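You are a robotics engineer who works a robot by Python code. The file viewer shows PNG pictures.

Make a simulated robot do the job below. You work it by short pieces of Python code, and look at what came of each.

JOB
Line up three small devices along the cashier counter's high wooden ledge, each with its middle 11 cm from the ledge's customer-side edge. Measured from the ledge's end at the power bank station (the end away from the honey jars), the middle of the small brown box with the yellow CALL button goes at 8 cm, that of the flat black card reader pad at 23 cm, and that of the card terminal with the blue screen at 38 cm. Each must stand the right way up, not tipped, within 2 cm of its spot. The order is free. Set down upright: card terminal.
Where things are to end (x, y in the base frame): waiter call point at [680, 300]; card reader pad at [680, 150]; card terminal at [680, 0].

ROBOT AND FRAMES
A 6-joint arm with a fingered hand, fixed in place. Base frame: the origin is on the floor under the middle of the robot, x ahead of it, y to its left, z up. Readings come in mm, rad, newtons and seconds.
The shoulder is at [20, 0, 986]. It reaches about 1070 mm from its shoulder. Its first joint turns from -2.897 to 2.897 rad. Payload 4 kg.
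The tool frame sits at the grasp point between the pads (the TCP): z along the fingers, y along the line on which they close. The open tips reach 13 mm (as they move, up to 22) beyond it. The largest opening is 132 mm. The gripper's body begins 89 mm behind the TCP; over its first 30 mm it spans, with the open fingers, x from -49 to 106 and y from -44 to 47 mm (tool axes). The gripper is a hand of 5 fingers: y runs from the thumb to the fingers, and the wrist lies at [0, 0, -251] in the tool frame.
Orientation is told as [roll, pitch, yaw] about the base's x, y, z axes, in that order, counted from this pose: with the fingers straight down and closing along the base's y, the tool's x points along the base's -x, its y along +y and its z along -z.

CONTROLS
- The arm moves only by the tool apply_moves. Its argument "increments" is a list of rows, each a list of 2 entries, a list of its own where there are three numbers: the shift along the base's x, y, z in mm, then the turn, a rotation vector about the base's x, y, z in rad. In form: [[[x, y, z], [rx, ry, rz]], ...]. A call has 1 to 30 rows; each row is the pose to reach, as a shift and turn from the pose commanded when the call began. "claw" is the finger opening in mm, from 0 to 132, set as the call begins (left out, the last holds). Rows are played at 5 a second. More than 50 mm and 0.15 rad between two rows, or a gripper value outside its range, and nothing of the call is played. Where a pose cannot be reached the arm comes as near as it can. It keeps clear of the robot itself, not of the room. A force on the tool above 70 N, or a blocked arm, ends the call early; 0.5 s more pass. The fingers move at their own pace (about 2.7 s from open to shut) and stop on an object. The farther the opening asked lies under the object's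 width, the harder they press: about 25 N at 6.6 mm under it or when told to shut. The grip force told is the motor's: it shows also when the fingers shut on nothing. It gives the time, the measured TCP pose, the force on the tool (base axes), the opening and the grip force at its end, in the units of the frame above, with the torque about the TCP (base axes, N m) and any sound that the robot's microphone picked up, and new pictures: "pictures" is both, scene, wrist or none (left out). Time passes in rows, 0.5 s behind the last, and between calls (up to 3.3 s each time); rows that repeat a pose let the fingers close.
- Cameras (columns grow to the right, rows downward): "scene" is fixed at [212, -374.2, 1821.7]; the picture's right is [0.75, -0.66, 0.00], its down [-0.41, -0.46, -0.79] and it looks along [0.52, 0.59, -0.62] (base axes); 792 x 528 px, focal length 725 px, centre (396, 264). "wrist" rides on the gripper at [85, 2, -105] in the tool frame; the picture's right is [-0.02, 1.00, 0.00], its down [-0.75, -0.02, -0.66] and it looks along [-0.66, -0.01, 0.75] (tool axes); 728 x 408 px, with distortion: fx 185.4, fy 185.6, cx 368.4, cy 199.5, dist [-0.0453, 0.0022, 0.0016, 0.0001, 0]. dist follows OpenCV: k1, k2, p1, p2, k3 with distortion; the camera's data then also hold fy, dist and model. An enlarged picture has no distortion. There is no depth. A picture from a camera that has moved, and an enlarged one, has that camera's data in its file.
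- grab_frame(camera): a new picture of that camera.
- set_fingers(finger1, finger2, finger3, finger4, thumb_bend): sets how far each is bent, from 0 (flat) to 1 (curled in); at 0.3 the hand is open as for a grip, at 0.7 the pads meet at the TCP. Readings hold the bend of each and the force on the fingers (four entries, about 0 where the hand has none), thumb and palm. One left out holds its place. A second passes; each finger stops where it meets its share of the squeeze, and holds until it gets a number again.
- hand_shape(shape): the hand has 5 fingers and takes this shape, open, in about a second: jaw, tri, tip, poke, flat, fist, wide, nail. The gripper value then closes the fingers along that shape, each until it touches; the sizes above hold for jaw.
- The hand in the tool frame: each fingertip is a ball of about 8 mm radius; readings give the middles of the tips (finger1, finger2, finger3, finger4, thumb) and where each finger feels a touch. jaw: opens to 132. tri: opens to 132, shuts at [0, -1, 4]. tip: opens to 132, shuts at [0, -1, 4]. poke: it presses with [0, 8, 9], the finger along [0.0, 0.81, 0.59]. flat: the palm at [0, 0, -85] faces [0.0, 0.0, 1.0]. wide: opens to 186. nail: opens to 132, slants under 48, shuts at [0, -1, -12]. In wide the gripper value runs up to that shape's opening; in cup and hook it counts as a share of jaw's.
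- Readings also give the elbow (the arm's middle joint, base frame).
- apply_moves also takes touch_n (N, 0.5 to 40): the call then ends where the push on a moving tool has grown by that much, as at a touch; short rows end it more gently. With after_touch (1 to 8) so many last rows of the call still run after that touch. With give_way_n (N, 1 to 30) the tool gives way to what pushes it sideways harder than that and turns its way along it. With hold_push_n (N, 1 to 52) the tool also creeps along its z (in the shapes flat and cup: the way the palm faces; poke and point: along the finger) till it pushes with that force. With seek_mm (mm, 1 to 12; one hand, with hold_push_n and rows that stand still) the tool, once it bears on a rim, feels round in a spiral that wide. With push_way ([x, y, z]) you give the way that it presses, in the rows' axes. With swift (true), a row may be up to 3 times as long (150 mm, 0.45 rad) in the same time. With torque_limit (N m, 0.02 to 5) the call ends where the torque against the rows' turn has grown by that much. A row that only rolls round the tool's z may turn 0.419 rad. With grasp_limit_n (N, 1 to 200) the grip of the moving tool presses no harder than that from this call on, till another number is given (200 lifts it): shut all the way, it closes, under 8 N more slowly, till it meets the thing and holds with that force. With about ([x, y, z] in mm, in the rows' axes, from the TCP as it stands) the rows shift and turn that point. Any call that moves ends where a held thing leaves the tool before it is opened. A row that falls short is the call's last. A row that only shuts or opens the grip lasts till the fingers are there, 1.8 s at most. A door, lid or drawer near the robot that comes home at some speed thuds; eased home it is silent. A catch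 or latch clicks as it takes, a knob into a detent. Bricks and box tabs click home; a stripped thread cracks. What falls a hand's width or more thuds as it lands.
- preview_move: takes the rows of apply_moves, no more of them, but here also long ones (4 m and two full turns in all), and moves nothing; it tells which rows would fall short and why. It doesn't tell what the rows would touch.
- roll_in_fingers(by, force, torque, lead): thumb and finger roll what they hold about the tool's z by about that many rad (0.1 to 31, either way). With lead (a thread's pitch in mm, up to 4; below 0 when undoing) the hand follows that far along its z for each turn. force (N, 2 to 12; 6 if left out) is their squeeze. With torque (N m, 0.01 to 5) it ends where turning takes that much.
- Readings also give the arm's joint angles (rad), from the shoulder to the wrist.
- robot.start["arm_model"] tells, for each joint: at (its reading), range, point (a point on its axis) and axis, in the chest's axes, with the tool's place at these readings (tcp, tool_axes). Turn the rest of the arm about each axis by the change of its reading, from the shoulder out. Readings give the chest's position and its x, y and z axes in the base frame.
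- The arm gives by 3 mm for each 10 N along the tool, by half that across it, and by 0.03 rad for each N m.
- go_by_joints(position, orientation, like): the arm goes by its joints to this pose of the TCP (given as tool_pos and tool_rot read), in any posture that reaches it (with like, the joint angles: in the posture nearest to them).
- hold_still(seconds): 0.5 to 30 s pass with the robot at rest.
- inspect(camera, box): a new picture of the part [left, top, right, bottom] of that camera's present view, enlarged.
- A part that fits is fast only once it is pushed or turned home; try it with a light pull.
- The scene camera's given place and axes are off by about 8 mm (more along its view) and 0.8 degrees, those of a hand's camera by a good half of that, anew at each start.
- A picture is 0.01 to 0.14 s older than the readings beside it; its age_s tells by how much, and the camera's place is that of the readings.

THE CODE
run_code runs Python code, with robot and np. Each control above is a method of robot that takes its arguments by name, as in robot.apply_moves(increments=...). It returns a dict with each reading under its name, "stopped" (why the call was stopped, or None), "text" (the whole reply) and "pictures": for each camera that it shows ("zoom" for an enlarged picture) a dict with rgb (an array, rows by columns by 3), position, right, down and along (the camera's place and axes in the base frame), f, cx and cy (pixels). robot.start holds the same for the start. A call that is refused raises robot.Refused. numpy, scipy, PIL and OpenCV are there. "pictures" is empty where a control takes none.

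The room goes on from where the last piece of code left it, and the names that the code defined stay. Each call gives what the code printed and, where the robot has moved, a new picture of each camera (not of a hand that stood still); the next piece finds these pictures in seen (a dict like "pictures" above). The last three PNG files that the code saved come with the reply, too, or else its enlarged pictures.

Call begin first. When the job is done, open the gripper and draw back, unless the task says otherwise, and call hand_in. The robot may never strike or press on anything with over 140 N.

Request:
begin()

```text
The code runs in /workdir/runs/start0.
time_s: 0.0
tool_pos: [330.6, 186.5, 1348.2]
tool_rot: [0.0, -0.001, 0.0]
ft_force: [-0.6, -0.6, 0.0]
ft_torque: [-0.01, 0.01, 0.0]
gripper_width: 131.9
finger_force: 0.0
shape: jaw
bend: [0.3, 0.3, 0.3, 0.3, 0.3]
finger forces: [0.1, 0.0, 0.0, 0.0, 0.1, 0.0]
fingertips: [[34.9, 74.1, 4.6], [11.8, 73.6, 5.2], [-12.2, 73.7, 4.6], [-35.1, 73.6, 4.6], [-0.4, -75.9, 2.9]]
joint angles: [-0.543, -0.003, 0.0, 1.229, 0.0, 1.915, -1.028]
elbow: [50.9, 19.1, 1438.2]
chest position: [0.6, -1.0, 984.8]
chest axes: [[1.0, -0.0002, 0.0], [0.0002, 1.0, 0.0], [0.0, 0.0, 1.0]]
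at 0 s; pictures: scene, wrist
```

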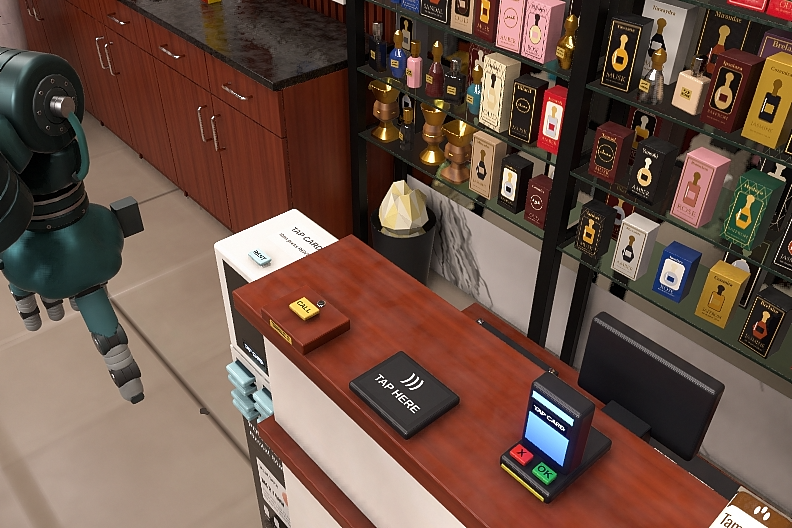

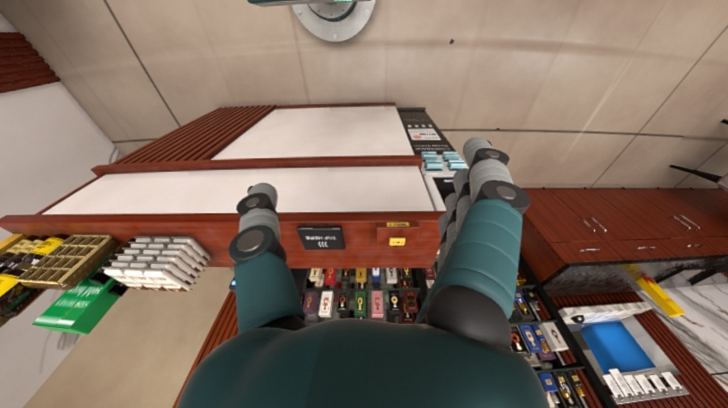

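```python
import json
print({k:(v if k not in('pictures','text') else None) for k,v in robot.start.items()})
for c,p in robot.start['pictures'].items():
    print(c,{k:v for k,v in p.items() if k!='rgb'})
a=robot.inspect(camera='scene',box=[220,220,420,380])
b=robot.inspect(camera='scene',box=[330,320,630,520])
c=robot.inspect(camera='wrist',box=[220,180,460,300])
print(a['text'])
```

```text
{'stopped': None, 'text': None, 'time_s': 0.0, 'tool_pos': [330.6, 186.5, 1348.2], 'tool_rot': [0.0, -0.001, 0.0], 'ft_force': [-0.6, -0.6, 0.0], 'ft_torque': [-0.01, 0.01, 0.0], 'gripper_width': 131.9, 'finger_force': 0.0, 'shape': 'jaw', 'bend': [0.3, 0.3, 0.3, 0.3, 0.3], 'finger forces': [0.1, 0.0, 0.0, 0.0, 0.1, 0.0], 'fingertips': [[34.9, 74.1, 4.6], [11.8, 73.6, 5.2], [-12.2, 73.7, 4.6], [-35.1, 73.6, 4.6], [-0.4, -75.9, 2.9]], 'joint angles': [-0.543, -0.003, 0.0, 1.229, 0.0, 1.915, -1.028], 'elbow': [50.9, 19.1, 1438.2], 'chest position': [0.6, -1.0, 984.8], 'chest axes': [[1.0, -0.0002, 0.0], [0.0002, 1.0, 0.0], [0.0, 0.0, 1.0]], 'pictures': None, 'arm_model': {'at': [-0.54227, -0.00367, 0.0, 1.22836, -0.0007, 1.91532, -1.02765], 'range': [[-2.86234, 2.86234], [-1.46608, 2.05949], [0.0, 0.0], [0.03491, 2.56563], [-1.46608, 1.46608], [-2.00713, 2.00713], [-3.00197, 3.00197]], 'point': [[20.0, 0.0, -176.1], [20.0, 0.0, 0.0], [19.6, -0.3, 136.4], [53.1, 19.9, 454.9], [261.5, 145.5, 585.5], [329.2, 186.4, 614.1], [329.3, 186.4, 544.1]], 'axis': [[0.0, 0.0, -1.0], [-0.516, 0.8566, 0.0], [0.0, 0.0, 0.0], [-0.516, 0.8566, 0.0], [0.2907, 0.1751, -0.9407], [-0.5166, 0.8562, -0.0002], [0.0016, 0.0007, -1.0]], 'slides': [False, False, False, False, False, False, False], 'tcp': [329.6, 186.5, 362.7], 'tool_axes': [[-1.0, 0.0002, -0.0016], [0.0002, 1.0, 0.0007], [0.0016, 0.0007, -1.0]]}}
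scene {'position': array([ 212. , -374.2, 1821.7]), 'right': array([ 0.7511, -0.6602,  0.    ]), 'down': array([-0.4086, -0.4649, -0.7854]), 'along': array([ 0.5185,  0.59  , -0.6189]), 'f': 725.3, 'cx': 396.0, 'cy': 264.0, 'age_s': 0.066}
wrist {'position': array([ 245.2,  187.8, 1451.8]), 'right': array([2.140e-02, 9.998e-01, 1.000e-04]), 'down': array([ 0.7506, -0.0162,  0.6605]), 'along': array([ 0.6603, -0.014 , -0.7508]), 'f': 185.4, 'cx': 368.4, 'cy': 199.5, 'fy': 185.6, 'dist': array([-0.0453,  0.0022,  0.0016,  0.0001,  0.    ]), 'model': 'radial', 'age_s': 0.027}
3.30 times; it has an f, cx and cy of its own
at 0 s; pictures: 002_zoom.png, 003_zoom.png, 004_zoom.png
```

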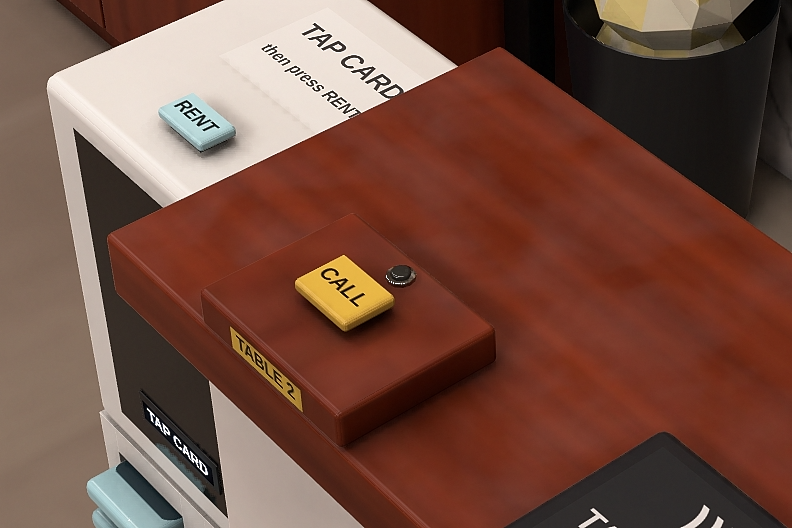

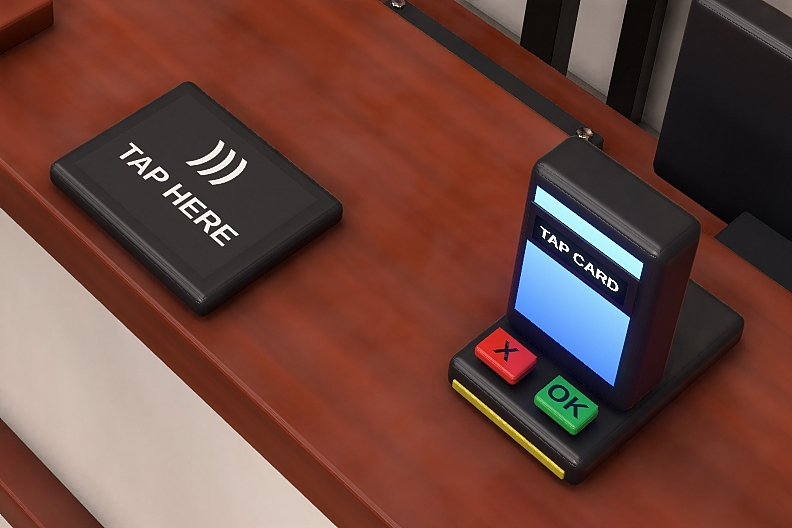

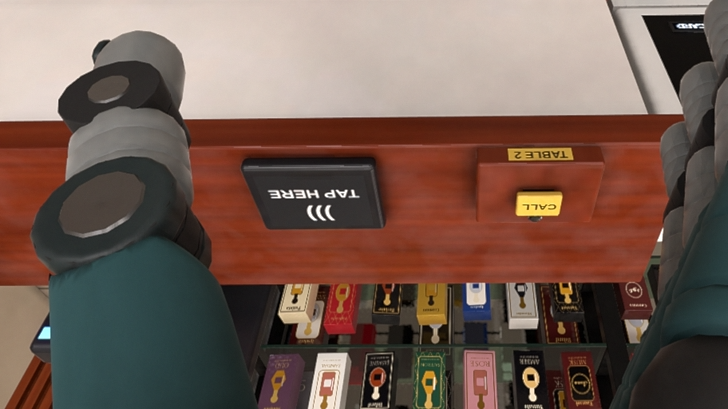

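```python
import cv2
from PIL import Image
def ray(p,u,v):
    if 'dist' in p and p.get('dist') is not None and np.any(np.array(p['dist'])!=0):
        K=np.array([[p['f'],0,p['cx']],[0,p.get('fy',p['f']),p['cy']],[0,0,1.]])
        x,y=cv2.undistortPointsIter(np.array([[[u,v]]],float),K,np.array(p['dist'],float),None,None,(3,100,1e-9))[0,0]
    else:
        x=(u-p['cx'])/p['f']; y=(v-p['cy'])/p.get('fy',p['f'])
    d=np.array(p['along'])+x*np.array(p['right'])+y*np.array(p['down'])
    return np.array(p['position'],float),d/np.linalg.norm(d)
def onz(p,u,v,z):
    o,d=ray(p,u,v); return o+d*(z-o[2])/d[2]
def tri(*obs):
    A=np.zeros((3,3));b=np.zeros(3);R=[]
    for p,u,v in obs:
        o,d=ray(p,u,v);M=np.eye(3)-np.outer(d,d);A+=M;b+=M@o;R.append((o,M))
    X=np.linalg.solve(A,b)
    return X.round(1),[round(float(np.linalg.norm(M@(X-o))),1) for o,M in R]
def proj(p,X):
    d=np.array(X,float)-p['position'];x=d@p['right']/(d@p['along']);y=d@p['down']/(d@p['along'])
    if p.get('dist') is not None:
        k1,k2,p1,p2,k3=p['dist'];r2=x*x+y*y;s=1+k1*r2+k2*r2*r2+k3*r2**3
        x,y=x*s+2*p1*x*y+p2*(r2+2*x*x),y*s+p1*(r2+2*y*y)+2*p2*x*y
    return np.array([p['cx']+p['f']*x,p['cy']+p.get('fy',p['f'])*y])
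A=a['pictures']['zoom'];B=b['pictures']['zoom'];C=c['pictures']['zoom']
print({k:v for k,v in C.items() if k!='rgb'})
print('call',tri((A,344,286),(C,539,205)))
print('ledge corner',tri((A,108,235),(C,690,141)))
print('pad corners',tri((B,50,166),(C,375,161)),tri((B,203,303),(C,242,162)),tri((B,343,204),(C,266,229)),tri((B,189,81),(C,385,227)))
for z in (1050,1075,1100,1125):
    print(z,onz(A,108,235,z),onz(A,499,46,z))
```

```text
{'position': array([ 245.2,  187.8, 1451.8]), 'right': array([2.140e-02, 9.998e-01, 1.000e-04]), 'down': array([ 0.7506, -0.0162,  0.6605]), 'along': array([ 0.6603, -0.014 , -0.7508]), 'f': 542.6, 'cx': 453.6, 'cy': 81.0, 'age_s': 0.027}
call (array([ 594.9,  243.6, 1193.8]), [6.4, 6.4])
ledge corner (array([ 551.9,  357.5, 1169.9]), [5.0, 5.0])
pad corners (array([ 569.2,  116.7, 1169.3]), [5.7, 5.7]) (array([ 569.3,   11.6, 1169. ]), [5.1, 5.1]) (array([ 652. ,   10.4, 1173.7]), [6.9, 6.9]) (array([ 652.6,  115.2, 1172.4]), [7.3, 7.3])
1050 [ 609.65112363  484.15309376 1050.        ] [ 855.64931041  481.31407188 1050.        ]
1075 [ 596.76881433  456.34587937 1075.        ] [ 834.79764168  453.59883047 1075.        ]
1100 [ 583.88650502  428.53866498 1100.        ] [ 813.94597295  425.88358906 1100.        ]
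1125 [ 571.00419572  400.73145059 1125.        ] [ 793.09430422  398.16834765 1125.        ]
at 0 s; pictures: none, as the robot has not moved
```

```python
from scipy.spatial.transform import Rotation as Rot
last=dict(robot.start)
def Rrpy(r): return Rot.from_euler('xyz',r)
def brief(r):
    print('t',r['time_s'],'stop',r['stopped'],'pos',r['tool_pos'],'rot',r['tool_rot'],'F',r['ft_force'],'T',r['ft_torque'],'w',r['gripper_width'],'gf',r['finger_force'],'ff',r.get('finger forces'))
    for k in r:
        if 'sound' in k or 'touch' in k or 'hear' in k: print('  ',k,r[k])
def rows_to(pos,rpy=None,step=30,rstep=0.1,frm=None):
    p0=np.array(last['tool_pos'] if frm is None else frm[0],float);r0=last['tool_rot'] if frm is None else frm[1]
    d=np.array(pos,float)-p0
    rv=np.zeros(3) if rpy is None else (Rrpy(rpy)*Rrpy(r0).inv()).as_rotvec()
    n=max(1,int(np.ceil(max(np.linalg.norm(d)/step,np.linalg.norm(rv)/rstep))))
    return [[(d*i/n).tolist(),(rv*i/n).tolist()] for i in range(1,n+1)]
def do(rows,**k):
    global last
    r=robot.apply_moves(increments=rows,**k);last=r;brief(r);return r
def go(pos,rpy=None,step=30,rstep=0.1,hold=1,**k):
    rows=rows_to(pos,rpy,step,rstep);rows+= [rows[-1]]*hold
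    assert len(rows)<=30,len(rows)
    return do(rows,**k)
def prev(pos,rpy):
    r=robot.preview_move(increments=rows_to(pos,rpy,4000,10));print(pos,rpy,r['text'])
def zoom(cam,box,name=None):
    r=robot.inspect(camera=cam,box=[int(x) for x in box]);p=r['pictures']['zoom']
    if name: Image.fromarray(p['rgb']).save(name+'.png')
    return p
prev([680,300,1165],[0,0,0]);prev([680,300,1200],[0,-0.25,0]);prev([680,150,1160],[0,0,0]);prev([680,0,1260],[0,-0.3,0])
r=go([450,150,1340],[0,0,0],pictures='both')
print(r['text'])
W1=r['pictures']['wrist']
```

```text
[680, 300, 1165] [0, 0, 0] would fall short: row 1 (row 1: joint 5 at its end (1 is at the shoulder); short by 47.0 mm and 0.0 rad; no clear posture reaches the last pose from here; it does with the tool turned by [0.367, -0.367, 0.0] rad about the base axes)
fingertips at the last pose, as now bent (base frame): [[644.0, 374.0, 1160.0], [667.0, 374.0, 1160.0], [691.0, 374.0, 1160.0], [714.0, 374.0, 1160.0], [679.0, 224.0, 1162.0]]
[680, 300, 1200] [0, -0.25, 0] every row is in reach
fingertips at the last pose, as now bent (base frame): [[646.0, 374.0, 1187.0], [669.0, 374.0, 1192.0], [692.0, 374.0, 1198.0], [714.0, 374.0, 1204.0], [680.0, 224.0, 1197.0]]
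[680, 150, 1160] [0, 0, 0] every row is in reach
fingertips at the last pose, as now bent (base frame): [[644.0, 224.0, 1155.0], [667.0, 224.0, 1155.0], [691.0, 224.0, 1155.0], [714.0, 224.0, 1155.0], [679.0, 74.0, 1157.0]]
[680, 0, 1260] [0, -0.3, 0] every row is in reach
fingertips at the last pose, as now bent (base frame): [[647.0, 74.0, 1245.0], [669.0, 74.0, 1252.0], [692.0, 74.0, 1259.0], [714.0, 74.0, 1266.0], [680.0, -76.0, 1257.0]]
t 1.5 stop None pos [450.0, 150.2, 1338.3] rot [0.001, 0.0, 0.0] F [0.7, -0.2, 0.4] T [-0.02, 0.0, -0.01] w 131.9 gf 0.1 ff [0.1, 0.0, 0.1, 0.0, 0.0, 0.1]
time_s: 1.5
tool_pos: [450.0, 150.2, 1338.3]
tool_rot: [0.001, 0.0, 0.0]
ft_force: [0.7, -0.2, 0.4]
ft_torque: [-0.02, 0.0, -0.01]
gripper_width: 131.9
finger_force: 0.1
shape: jaw
bend: [0.3, 0.3, 0.3, 0.3, 0.3]
finger forces: [0.1, 0.0, 0.1, 0.0, 0.0, 0.1]
fingertips: [[34.9, 74.1, 4.6], [11.8, 73.6, 5.2], [-12.2, 73.7, 4.6], [-35.1, 73.6, 4.6], [-0.4, -75.9, 2.9]]
joint angles: [-0.339, 0.218, 0.0, 0.974, 0.005, 1.95, -1.237]
elbow: [150.2, 45.9, 1421.6]
joints allow a turn about the tool's z of: [4.189, -1.745]
chest position: [0.6, -1.0, 984.8]
chest axes: [[1.0, 0.0, 0.0], [0.0, 1.0, 0.0], [0.0, 0.0, 1.0]]
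at 2 s; pictures: scene, wrist
```

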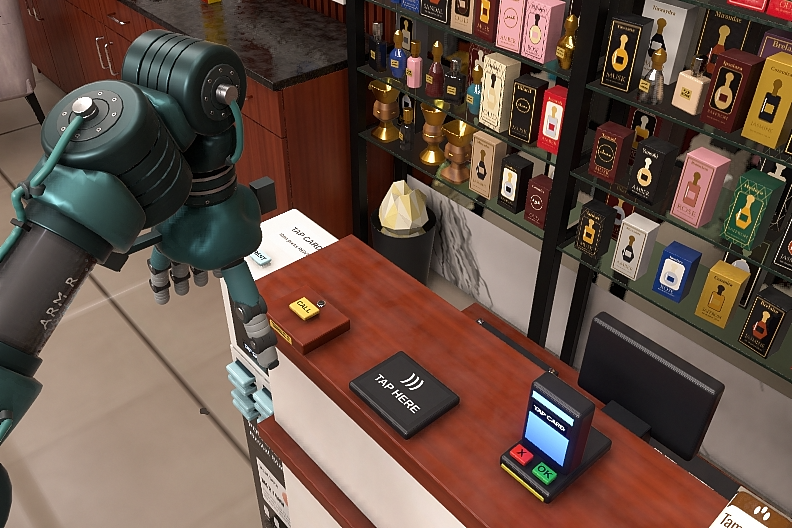

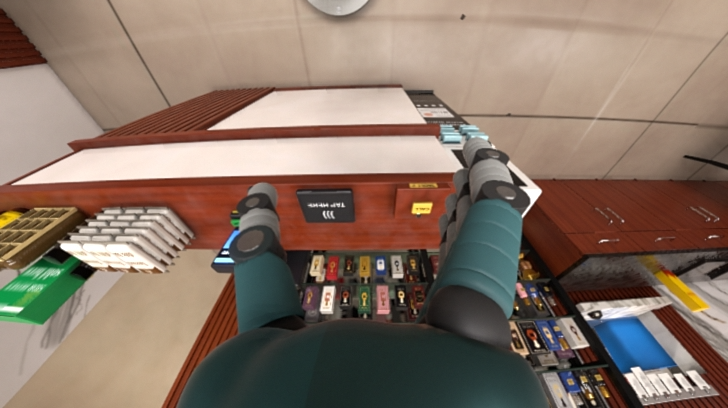

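```python
Z1=zoom('wrist',[270,160,470,272],'z1')
r=go([560,250,1300],[0,-0.1,0],pictures='wrist');W2=r['pictures']['wrist']
Z2=zoom('wrist',[270,110,470,222],'z2')
r=go([560,70,1320],[0,-0.1,0],pictures='wrist');W3=r['pictures']['wrist']
Z3=zoom('wrist',[270,110,470,222],'z3')
```

```text
t 3.4 stop None pos [559.7, 250.4, 1301.2] rot [0.0, -0.098, -0.003] F [-0.3, -0.6, -0.6] T [-0.02, 0.0, 0.02] w 131.9 gf 0.0 ff [0.0, 0.0, 0.0, 0.0, 0.1, 0.0]
t 5.2 stop None pos [558.4, 68.7, 1321.3] rot [0.002, -0.098, -0.003] F [-0.2, 0.2, -0.1] T [-0.02, -0.02, 0.0] w 131.9 gf 0.1 ff [0.0, 0.0, 0.0, 0.1, 0.0, 0.0]
at 5 s; pictures: scene, wrist, z1.png, z2.png, z3.png
```

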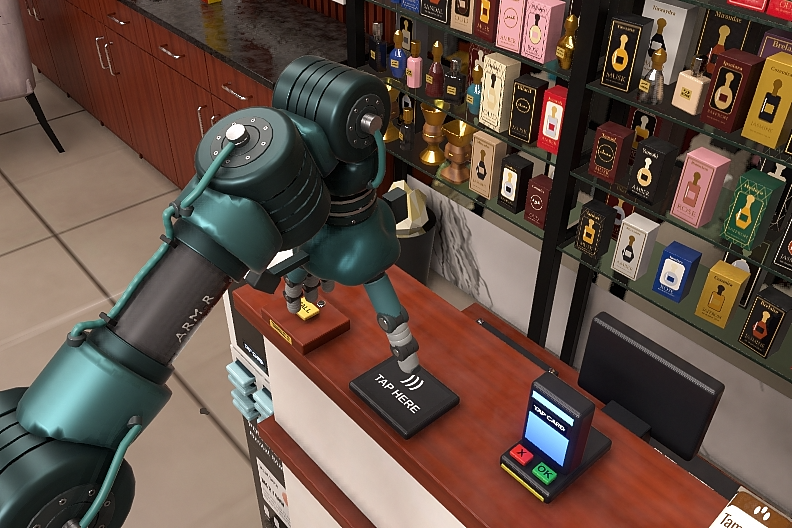

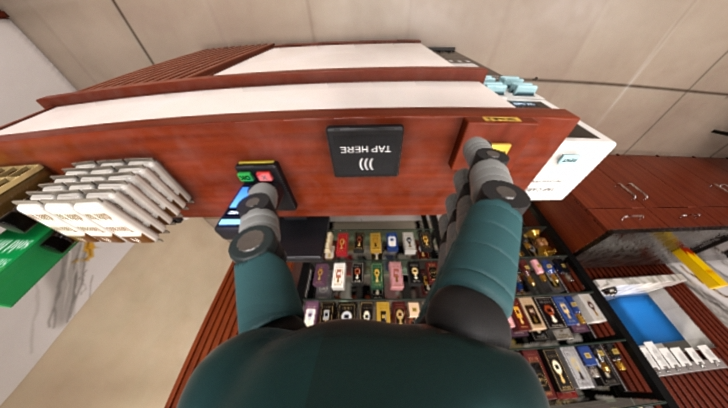

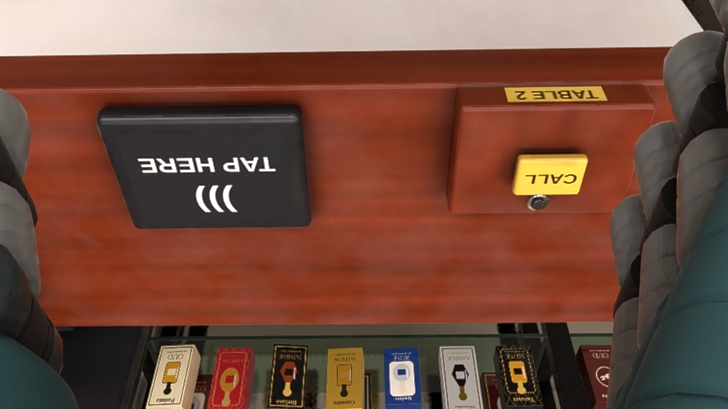

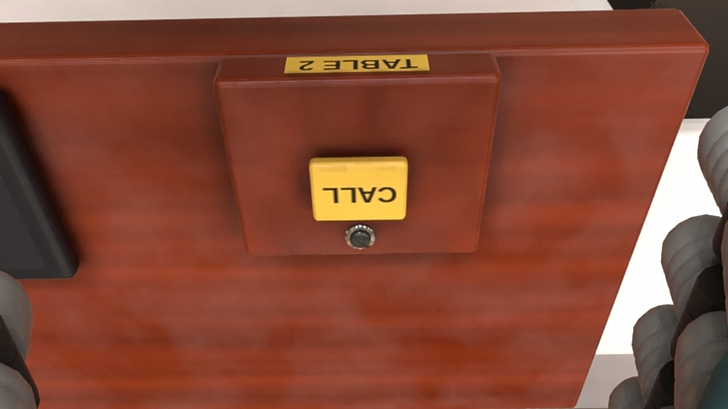

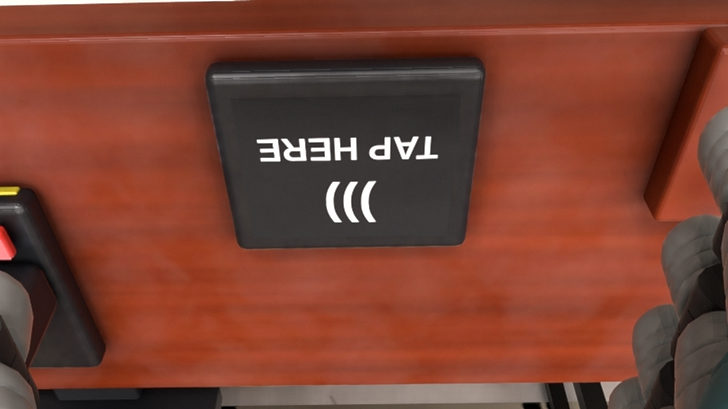

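```python
r=go([500,-60,1340],[0,-0.1,0],pictures='wrist');W4=r['pictures']['wrist']
Z4=zoom('wrist',[230,130,470,265],'z4')
r=go([560,-140,1350],[0,-0.2,0],pictures='wrist');W5=r['pictures']['wrist']
Z5=zoom('wrist',[270,100,470,250],'z5')
print('call txt',tri((Z1,551,179),(Z2,360,195),(C,539,207)))
print('led',tri((Z1,539,203),(Z2,360,237)))
print('box top corners',tri((Z1,459,106),(Z2,216,83)),tri((Z1,655,104),(Z2,500,77)),tri((Z1,450,213),(Z2,246,254)))
print('pad',tri((Z1,133,227),(Z3,238,247)),tri((Z1,311,225),(Z3,464,244)),tri((Z1,139,172),(Z3,259,162)),tri((Z1,276,170),(Z3,438,158)))
print('ledge corner',tri((Z2,708,47),(C,690,141)))
```

```text
t 6.7 stop None pos [501.6, -59.5, 1339.6] rot [-0.004, -0.107, 0.008] F [-0.5, -1.1, 0.4] T [-0.02, 0.01, 0.0] w 131.9 gf 0.1 ff [0.0, 0.0, 0.0, 0.0, 0.1, 0.0]
t 7.9 stop None pos [558.2, -138.8, 1348.8] rot [0.005, -0.193, -0.006] F [0.7, 0.3, -0.3] T [0.0, 0.0, -0.01] w 131.9 gf 0.0 ff [0.1, 0.0, 0.0, 0.0, 0.0, 0.1]
call txt (array([ 609.2,  249.6, 1192.4]), [1.2, 0.7, 1.2])
led (array([ 634.9,  249.6, 1185.3]), [0.7, 0.7])
box top corners (array([ 572.4,  200.7, 1176.1]), [0.9, 0.9]) (array([ 572. ,  299.5, 1177.5]), [0.9, 0.9]) (array([ 645.7,  200.9, 1181.8]), [0.7, 0.7])
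pad (array([ 670.4,    8. , 1166.6]), [0.9, 0.9]) (array([ 671.4,  118.7, 1166.3]), [0.8, 0.8]) (array([ 620.1,   25.1, 1170.6]), [1.2, 1.2]) (array([ 621. ,  102.4, 1169.4]), [0.7, 0.7])
ledge corner (array([ 572.5,  373.6, 1158.1]), [3.3, 3.3])
at 8 s; pictures: scene, wrist, z4.png, z5.png
```

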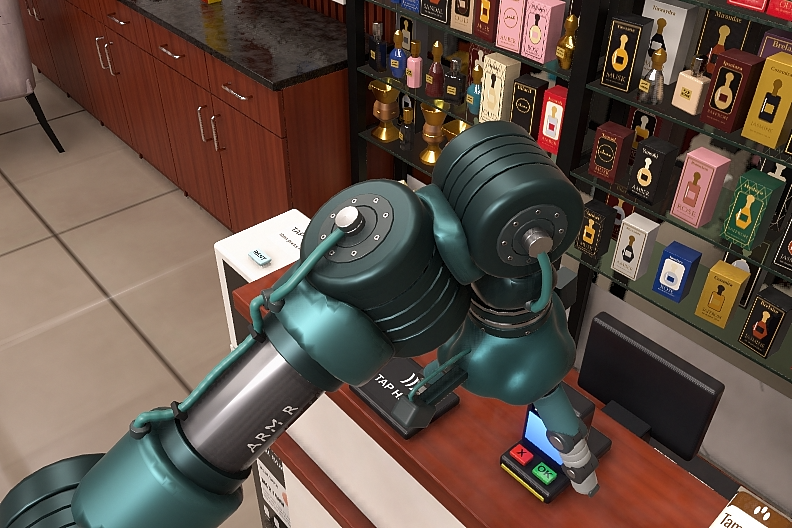

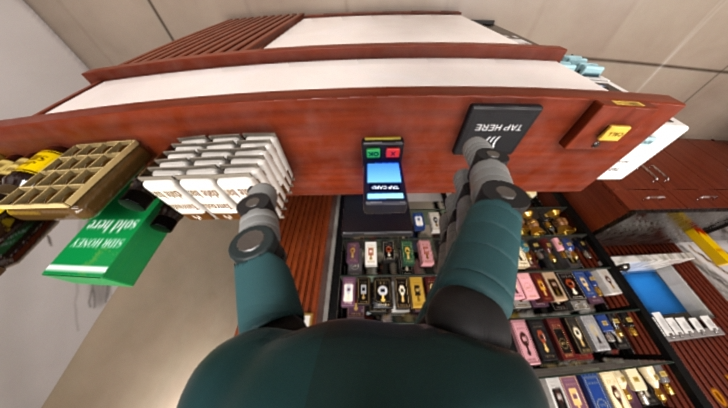

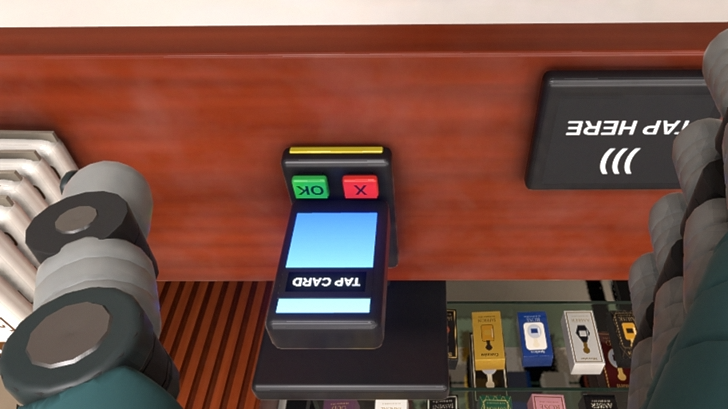

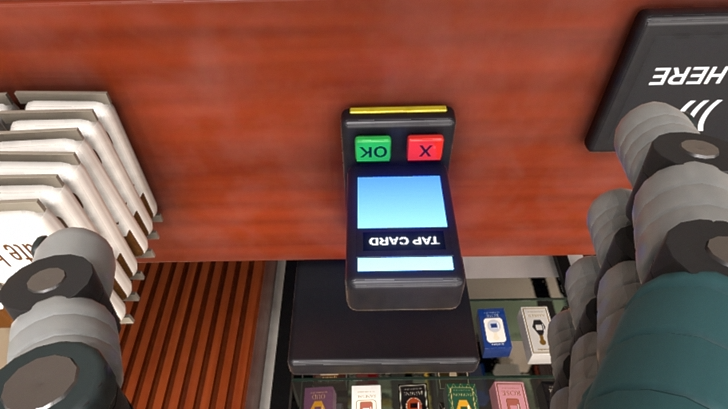

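```python
from scipy.optimize import least_squares
obs={
'call':[(A,344,286),(C,539,207),(Z1,551,179),(Z2,360,195)],
'led':[(A,400,272),(Z1,539,203),(Z2,360,237)],
'lab1':[(A,231,327),(Z2,429,70),(Z1,607,100)],
'lab2':[(A,301,392),(Z2,284,73),(Z1,507,102)],
'boxFL':[(A,202,288),(Z2,499,78),(Z1,655,104)],
'boxFR':[(A,340,416),(Z2,216,83),(Z1,459,106)],
'boxBR':[(A,495,328),(Z2,246,254),(Z1,450,213),(Z3,657,220)],
'boxBL':[(A,352,213),(Z2,477,251)],
'corner':[(A,108,235),(Z2,708,47),(C,690,141)],
'scrTL':[(B,537,186),(Z4,370,312),(Z5,454,269)],
'scrTR':[(B,643,265),(Z4,276,313),(Z5,357,271)],
'scrBL':[(B,515,309),(Z4,377,213),(Z5,440,176)],
'scrBR':[(B,614,386),(Z4,297,213),(Z5,358,177)],
'X':[(B,506,350),(Z4,360,191),(Z5,425,151)],
'OK':[(B,567,402),(Z4,310,191),(Z5,373,153)],
'padT':[(B,131,143),(Z1,276,170),(Z3,438,158)],
'padE':[(B,240,233),(Z1,139,172),(Z3,259,162),(Z4,566,135),(Z5,650,84)],
'padBR':[(B,342,205),(Z1,134,226),(Z3,240,246),(Z4,528,187),(Z5,588,149)],
'padBL':[(B,189,82),(Z1,310,224),(Z3,463,243)],
}
names=list(obs)
def isscene(p): return np.linalg.norm(p['position']-np.array([212,-374.2,1821.7]))<1
def fix(p,x=None):
    x=CAL if x is None else x
    e=x[:6] if isscene(p) else x[6:12]
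    M=np.array([p['right'],p['down'],p['along']]).T
    M2=M@Rot.from_rotvec(e[:3]).as_matrix()
    q=dict(p);q['position']=p['position']+M@e[3:];q['right'],q['down'],q['along']=M2.T
    return q
def res(x):
    o=[]
    for i,n in enumerate(names):
        X=x[12+3*i:15+3*i]
        for p,u,v in obs[n]:
            o+=list((proj(fix(p,x),X)-[u,v])/2.0)
        if n=='corner': o+=[(X[0]-571)/1.5,(X[1]-379)/1.5]
    g=lambda n:x[12+3*names.index(n):15+3*names.index(n)]
    for a_,b_ in [('boxFL','boxBL'),('boxFR','boxBR'),('boxFL','boxFR'),('padT','padE'),('padBR','padBL'),('scrTL','scrTR')]: o.append((g(a_)[2]-g(b_)[2])/1.0)
    o+=list(x[:3]/0.01)+list(x[3:6]/8)+list(x[6:9]/0.006)+list(x[9:12]/3.5)
    return np.array(o)
x0=np.concatenate([np.zeros(12)]+[tri(*obs[n])[0] for n in names])
s=least_squares(res,x0,x_scale='jac');CAL=s.x[:12]
print(CAL.round(4),np.sqrt(np.mean(s.fun**2)))
P={n:s.x[12+3*i:15+3*i] for i,n in enumerate(names)}
for n in names: print(n,P[n].round(1))
```

```text
[ 8.00000e-03  1.40000e-03 -1.01000e-02  5.39570e+00 -1.45686e+01
 -1.21378e+01 -1.15000e-02  7.00000e-04 -2.10000e-03  4.79450e+00
 -3.08300e-01 -2.16970e+00] 0.6292830945751628
call [ 609.9  254.7 1196.6]
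led [ 637.3  254.6 1188.1]
lab1 [ 569.8  279.3 1180.7]
lab2 [ 570.2  229.5 1180.2]
boxFL [ 571.7  303.2 1183.7]
boxFR [ 571.8  205.7 1183.2]
boxBR [ 649.1  205.8 1183.7]
boxBL [ 648.5  303.8 1183.8]
corner [ 570.4  378.3 1166.1]
scrTL [ 668.   -84.8 1273.1]
scrTR [ 667.9 -137.5 1273.3]
scrBL [ 668.   -85.1 1198.2]
scrBR [ 668.2 -137.2 1198.2]
X [ 651.6  -95.1 1194.1]
OK [ 652.3 -127.4 1192.8]
padT [ 618.3  107.  1178.7]
padE [ 618.7   31.8 1179.2]
padBR [ 668.3   15.8 1174.9]
padBL [ 668.6  122.8 1174.6]
at 8 s; pictures: none, as the robot has not moved
```

```python
f=fix
np.set_printoptions(precision=1,suppress=True)
print('ledge far corner',onz(f(A),499,46,1165), 'edges',onz(f(Z3),100,387,1165),onz(f(Z3),600,382,1165),onz(f(Z4),200,281,1165),onz(f(Z4),100,57,1165),onz(f(Z3),100,40,1165))
print('box bottom',onz(f(A),342,447,1165),onz(f(A),495,358,1165), onz(f(A),203,318,1165))
for z in (1160,1162,1165): print(z,onz(f(A),342,447,z),onz(f(A),495,358,z))
print('pad top',[onz(f(Z3),u,v,1176) for u,v in[(206,75),(484,70),(464,245),(238,247)]])
print('pad top sc',[onz(f(B),u,v,1176) for u,v in[(50,166),(203,303),(343,204),(189,81)]])
print('term base',[onz(f(B),u,v,1182) for u,v in[(448,360),(576,465),(744,315)]])
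print('term base bottom',[onz(f(B),u,v,1165) for u,v in[(449,381),(574,486),(742,337)]])
print('term base z3',[onz(f(Z3),u,v,1182) for u,v in[(24,200),(95,366)]])
print('term base z5',[onz(f(Z5),u,v,1182) for u,v in[(342,122),(454,120)]])
print('term top',tri((f(B),535,163),(f(Z4),381,321),(f(Z5),463,281)),tri((f(B),662,260),(f(Z4),267,321),(f(Z5),347,282)),tri((f(B),700,219),(f(Z4),270,347),(f(Z5),349,309)),tri((f(B),575,136),(f(Z4),381,347),(f(Z5),460,307)))
```

```text
ledge far corner [ 789.2  381.6 1165. ] edges [ 790.1  -92.4 1165. ] [ 792.   221.5 1165. ] [ 793.  -249.1 1165. ] [ 572.8 -236.4 1165. ] [ 572.5  -24.9 1165. ]
box bottom [ 572.5  206.7 1165. ] [ 650.4  208.  1165. ] [ 572.3  307.1 1165. ]
1160 [ 575.1  211.  1160. ] [ 653.6  212.4 1160. ]
1162 [ 574.1  209.3 1162. ] [ 652.3  210.6 1162. ]
1165 [ 572.5  206.7 1165. ] [ 650.4  208.  1165. ]
pad top [array([ 581.8,   15.9, 1176. ]), array([ 582.,  122., 1176.]), array([ 668.9,  123. , 1176. ]), array([ 667.8,   14.9, 1176. ])]
pad top sc [array([ 581.6,  122. , 1176. ]), array([ 582.5,   15.6, 1176. ]), array([ 669.1,   16.2, 1176. ]), array([ 668.1,  122. , 1176. ])]
term base [array([ 637.3,  -77.1, 1182. ]), array([ 638.3, -145. , 1182. ]), array([ 751.3, -144.1, 1182. ])]
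term base bottom [array([ 640.4,  -77. , 1165. ]), array([ 640.9, -144.8, 1165. ]), array([ 754.5, -144.6, 1165. ])]
term base z3 [array([ 634. ,  -72.8, 1182. ]), array([ 748.6,  -77.8, 1182. ])]
term base z5 [array([ 637.5, -146.6, 1182. ]), array([ 637.9,  -78.5, 1182. ])]
term top (array([ 674.5,  -78.7, 1275.9]), [1.0, 0.7, 1.5]) (array([ 672. , -142.8, 1277.1]), [0.7, 0.9, 1.4]) (array([ 692.6, -143.2, 1282.7]), [2.1, 1.0, 1.1]) (array([ 695.7,  -79.6, 1279.7]), [0.8, 0.6, 0.3])
at 8 s; pictures: none, as the robot has not moved
```

```python
r=go([500,100,1330],[0,-0.24,0])
Z=[[0,0,0],[0,0,0]]
for sh in ['jaw','tri','tip']:
    r=robot.hand_shape(shape=sh);last=r
    print(sh,r['gripper_width'],r['fingertips'],r['bend'])
    for w in (120,110,100,68):
        r=robot.apply_moves(increments=[Z]*4,claw=w);last=r
        print('  ',w,r['gripper_width'],r['fingertips'])
    r=robot.apply_moves(increments=[Z]*6,claw=132,pictures='scene');last=r
    Image.fromarray(r['pictures']['scene']['rgb']).save(sh+'.png')
```

```text
t 10.4 stop None pos [500.1, 97.6, 1330.9] rot [-0.005, -0.244, 0.004] F [0.6, -0.4, 0.5] T [-0.02, 0.01, -0.02] w 131.9 gf 0.1 ff [0.0, 0.0, 0.0, 0.1, 0.0, 0.0]
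jaw 131.9 [[34.9, 74.1, 4.6], [11.8, 73.6, 5.2], [-12.2, 73.7, 4.6], [-35.1, 73.6, 4.6], [-0.4, -75.9, 2.9]] [0.3, 0.3, 0.3, 0.3, 0.3]
   120 118.7 [[35.5, 67.3, 5.2], [11.7, 66.6, 4.9], [-12.4, 67.3, 4.8], [-35.0, 66.9, 4.9], [0.2, -67.4, 4.7]]
   110 109.1 [[35.2, 63.3, 5.9], [11.7, 63.3, 5.0], [-12.1, 62.8, 4.6], [-35.0, 62.6, 4.8], [-0.6, -64.1, 3.8]]
   100 96.4 [[35.1, 56.3, 5.1], [11.9, 56.5, 5.0], [-12.1, 58.1, 4.6], [-34.4, 56.8, 4.7], [-0.1, -58.8, 3.3]]
   68 67.1 [[34.7, 42.0, 5.4], [12.2, 42.2, 5.0], [-11.5, 42.2, 4.8], [-34.9, 41.7, 4.8], [0.0, -44.0, 3.1]]
tri 131.0 [[36.1, 100.0, -9.7], [11.7, 74.2, 4.7], [-11.1, 73.7, 5.0], [-34.9, 99.4, -9.5], [0.5, -75.9, 3.1]] [0.04, 0.3, 0.3, 0.03, 0.29]
   120 116.7 [[35.6, 96.7, -7.4], [11.6, 66.7, 6.1], [-12.3, 66.9, 5.6], [-35.2, 102.8, -11.5], [-0.2, -69.8, 4.3]]
   110 110.3 [[35.4, 101.0, -11.5], [12.7, 64.1, 5.3], [-12.5, 63.3, 5.9], [-34.6, 99.7, -8.6], [-0.5, -64.1, 2.6]]
   100 97.4 [[35.6, 99.0, -8.2], [12.3, 56.9, 4.9], [-11.9, 57.3, 5.3], [-35.2, 102.7, -11.8], [0.2, -60.4, 2.7]]
   68 68.5 [[35.4, 101.9, -12.3], [11.8, 42.3, 5.5], [-12.8, 42.9, 5.0], [-35.5, 102.7, -12.3], [-0.1, -44.8, 3.2]]
tip 130.9 [[35.4, 101.9, -12.3], [12.1, 73.6, 4.9], [-12.1, 74.2, 5.4], [-35.5, 102.7, -12.3], [-0.3, -75.9, 3.3]] [0.01, 0.3, 0.3, 0.01, 0.31]
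   120 120.4 [[35.4, 101.9, -12.3], [12.2, 68.3, 5.8], [-11.7, 68.4, 6.7], [-34.9, 102.2, -10.9], [0.3, -70.1, 2.9]]
   110 109.2 [[34.7, 102.8, -13.1], [11.3, 63.3, 6.8], [-11.0, 63.0, 6.2], [-35.0, 97.4, -8.3], [-0.6, -64.3, 2.6]]
   100 98.7 [[35.2, 101.4, -10.5], [12.3, 58.8, 4.8], [-11.9, 57.8, 4.6], [-35.1, 101.0, -9.7], [-0.7, -60.7, 3.6]]
   68 68.5 [[35.5, 102.1, -11.7], [12.3, 41.2, 5.1], [-11.6, 40.8, 4.6], [-35.6, 101.7, -11.8], [-0.4, -44.9, 3.7]]
at 42 s; pictures: scene, wrist, jaw.png, tri.png, tip.png
```

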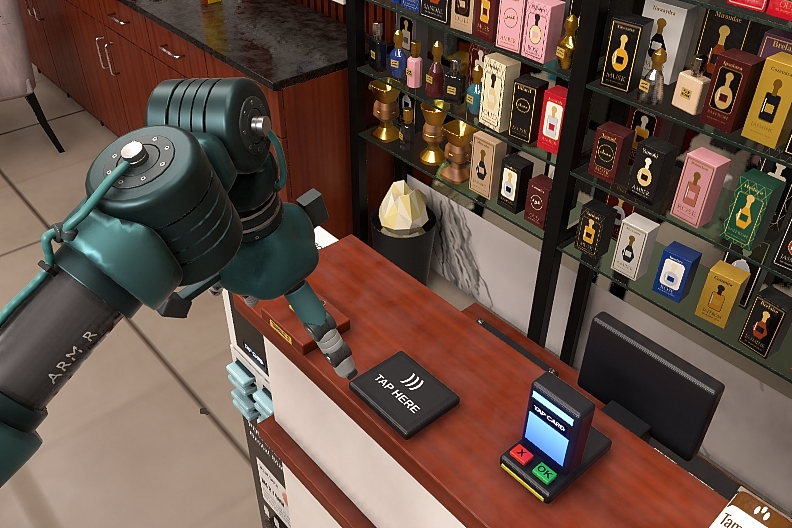

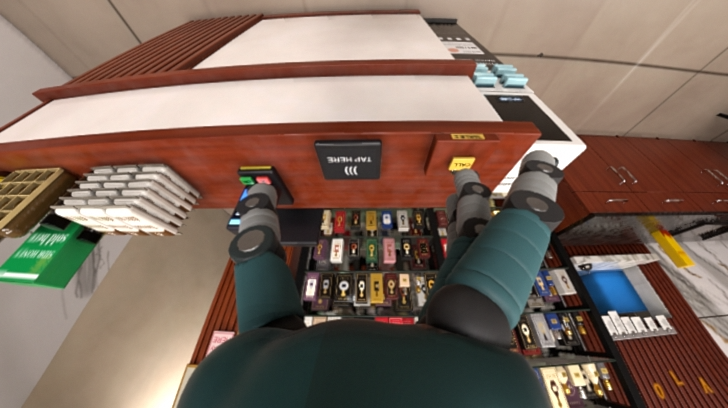

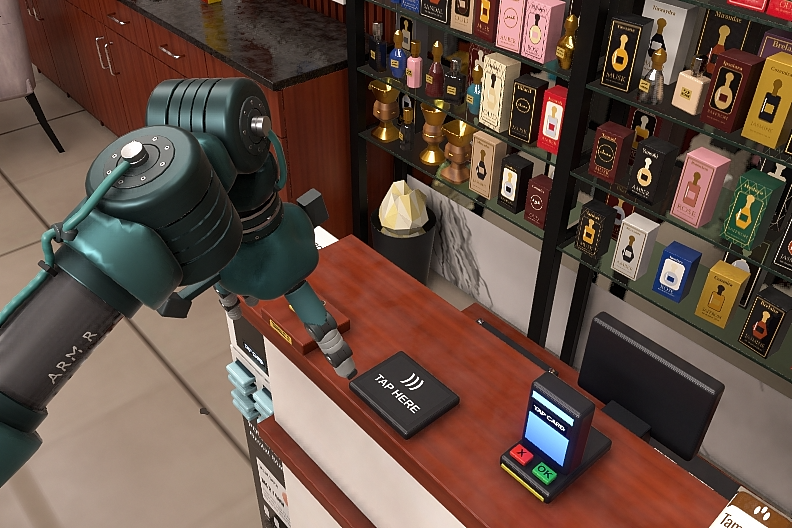

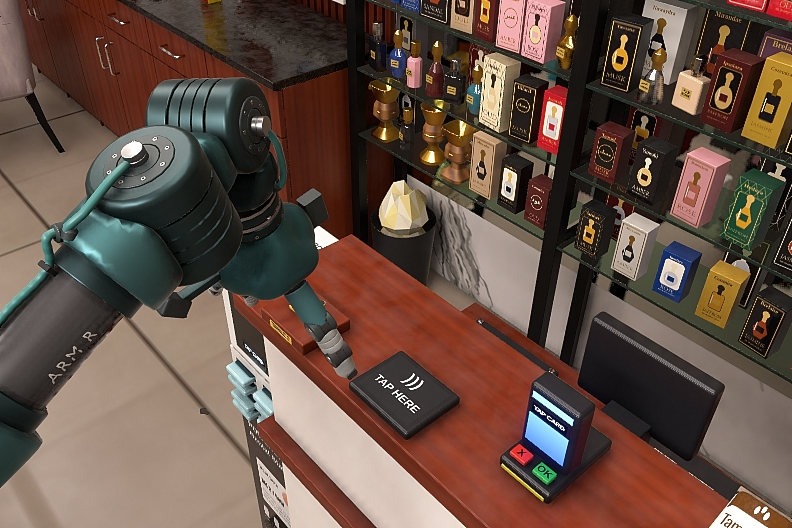

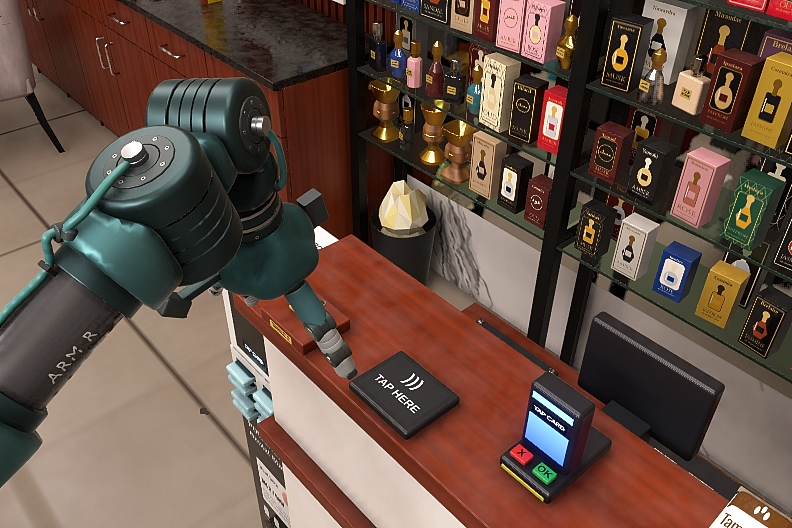

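```python
r=robot.hand_shape(shape='tri');last=r
print('rent',tri((f(A),198,116),(f(W3),570,157)))
prev([679,301,1195],[0,-0.24,0]);prev([679,301,1215],[0,-0.24,0]);prev([679,301,1195],[0,-0.2,0])
r=go([609,256,1260],[0,-0.24,0],step=25,hold=2)
r=go([609,256,1225],[0,-0.24,0],step=12,hold=2,pictures='both')
Z6=zoom('wrist',[230,90,530,260],'z6')
```

```text
rent (array([ 707.7,  544.9, 1067.4]), [1.8, 1.8])
[679, 301, 1195] [0, -0.24, 0] every row is in reach
fingertips at the last pose, as now bent (base frame): [[643.0, 405.0, 1198.0], [669.0, 377.0, 1187.0], [693.0, 377.0, 1193.0], [711.0, 405.0, 1215.0], [681.0, 227.0, 1192.0]]
[679, 301, 1215] [0, -0.24, 0] would fall short: row 1 (row 1: the arm is stretched; short by 17.0 mm and 0.0 rad; no clear posture reaches the last pose from here; it does with the tool turned by [0.367, -0.367, 0.087] rad about the base axes)
fingertips at the last pose, as now bent (base frame): [[643.0, 405.0, 1218.0], [669.0, 377.0, 1207.0], [693.0, 377.0, 1213.0], [711.0, 405.0, 1235.0], [681.0, 227.0, 1212.0]]
[679, 301, 1195] [0, -0.2, 0] would fall short: row 1 (row 1: the arm is stretched; short by 11.0 mm and 0.0 rad; no clear posture reaches the last pose from here; it does with the tool turned by [0.367, -0.367, 0.07] rad about the base axes)
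fingertips at the last pose, as now bent (base frame): [[643.0, 405.0, 1200.0], [669.0, 377.0, 1188.0], [693.0, 377.0, 1193.0], [712.0, 405.0, 1214.0], [681.0, 227.0, 1192.0]]
t 45.2 stop None pos [608.7, 256.6, 1259.4] rot [-0.003, -0.242, 0.004] F [0.5, -0.5, 0.7] T [-0.01, 0.03, 0.01] w 131.8 gf 0.0 ff [0.0, 0.0, 0.0, 0.1, 0.0, 0.1]
t 46.3 stop None pos [608.6, 256.1, 1225.2] rot [0.002, -0.237, -0.006] F [0.0, -0.6, -0.3] T [-0.02, 0.0, 0.02] w 131.8 gf 0.1 ff [0.0, 0.0, 0.0, 0.1, 0.0, 0.0]
at 46 s; pictures: scene, wrist, z6.png
```

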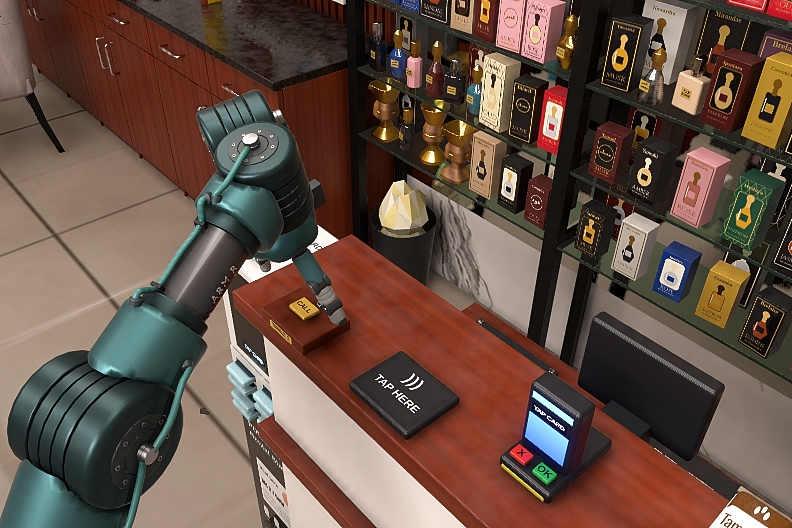

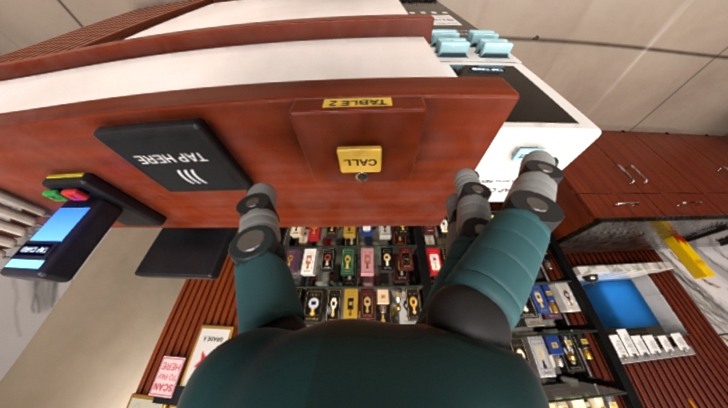

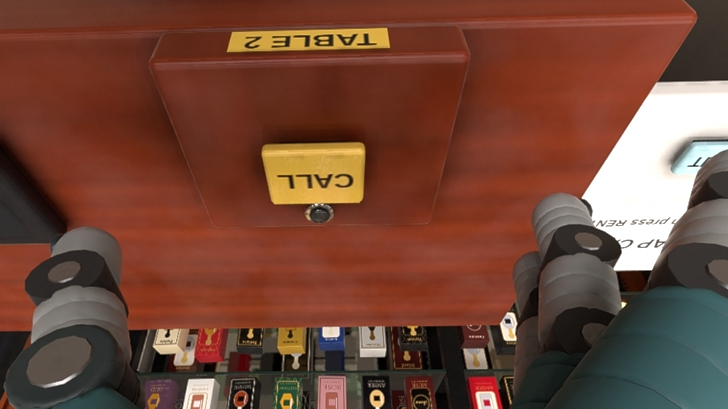

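```python
print([onz(f(Z6),u,v,1184) for u,v in[(151,64),(469,55),(429,224),(212,227)]])
print('call',tri((f(Z6),315,181),(f(Z2),360,195),(f(Z1),551,179)),'led',tri((f(Z6),319,214),(f(Z2),360,237),(f(Z1),539,203)))
print('corner',tri((f(Z6),696,14),(f(Z2),708,47),(f(A),108,235)))
r=go([609,255,1200],[0,-0.28,0],step=8,hold=1,touch_n=4)
r=go([609,255,1172],[0,-0.28,0],step=2,hold=0,touch_n=3)
print(r['text'])
```

```text
[array([ 571.,  206., 1184.]), array([ 570.6,  301.6, 1184. ]), array([ 648.4,  302.3, 1184. ]), array([ 647.8,  204.5, 1184. ])]
call (array([ 607.1,  254.4, 1199. ]), [0.9, 0.8, 0.3]) led (array([ 633.8,  254.1, 1190.8]), [0.9, 0.6, 0.3])
corner (array([ 570.2,  378.5, 1165.5]), [1.6, 1.1, 0.8])
t 47.9 stop None pos [610.8, 255.3, 1200.2] rot [0.005, -0.281, 0.0] F [-0.8, -0.8, -0.1] T [-0.01, 0.05, 0.03] w 131.8 gf 0.1 ff [0.0, 0.0, 0.1, 0.0, 0.1, 0.0]
t 49.9 stop None pos [610.8, 255.4, 1187.4] rot [-0.001, -0.276, 0.002] F [0.5, -0.5, -0.7] T [-0.01, 0.01, -0.02] w 131.8 gf 0.0 ff [0.0, 0.0, 0.1, 0.0, 0.1, 0.0]
time_s: 49.9
tool_pos: [610.8, 255.4, 1187.4]
tool_rot: [-0.001, -0.276, 0.002]
ft_force: [0.5, -0.5, -0.7]
ft_torque: [-0.01, 0.01, -0.02]
gripper_width: 131.8
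finger_force: 0.0
shape: tri
bend: [0.01, 0.3, 0.3, 0.01, 0.3]
finger forces: [0.0, 0.0, 0.1, 0.0, 0.1, 0.0]
fingertips: [[35.5, 102.1, -11.7], [12.4, 74.4, 4.4], [-12.1, 74.1, 4.5], [-35.6, 101.7, -11.8], [0.0, -75.8, 2.6]]
joint angles: [-0.312, 0.675, 0.0, 0.625, -1.475, 1.656, 0.202]
elbow: [319.6, 98.2, 1316.6]
out of reach, approached as far as the arm can: row 9 (row 9: joint 4 at its end (1 is at the shoulder); short by 4.0 mm and 0.017 rad)
joints allow a turn about the tool's z of: [2.793, -3.142]
chest position: [0.6, -1.0, 984.8]
chest axes: [[1.0, 0.0, 0.0], [0.0, 1.0, 0.0], [0.0, 0.0, 1.0]]
at 50 s; pictures: scene, wrist
```

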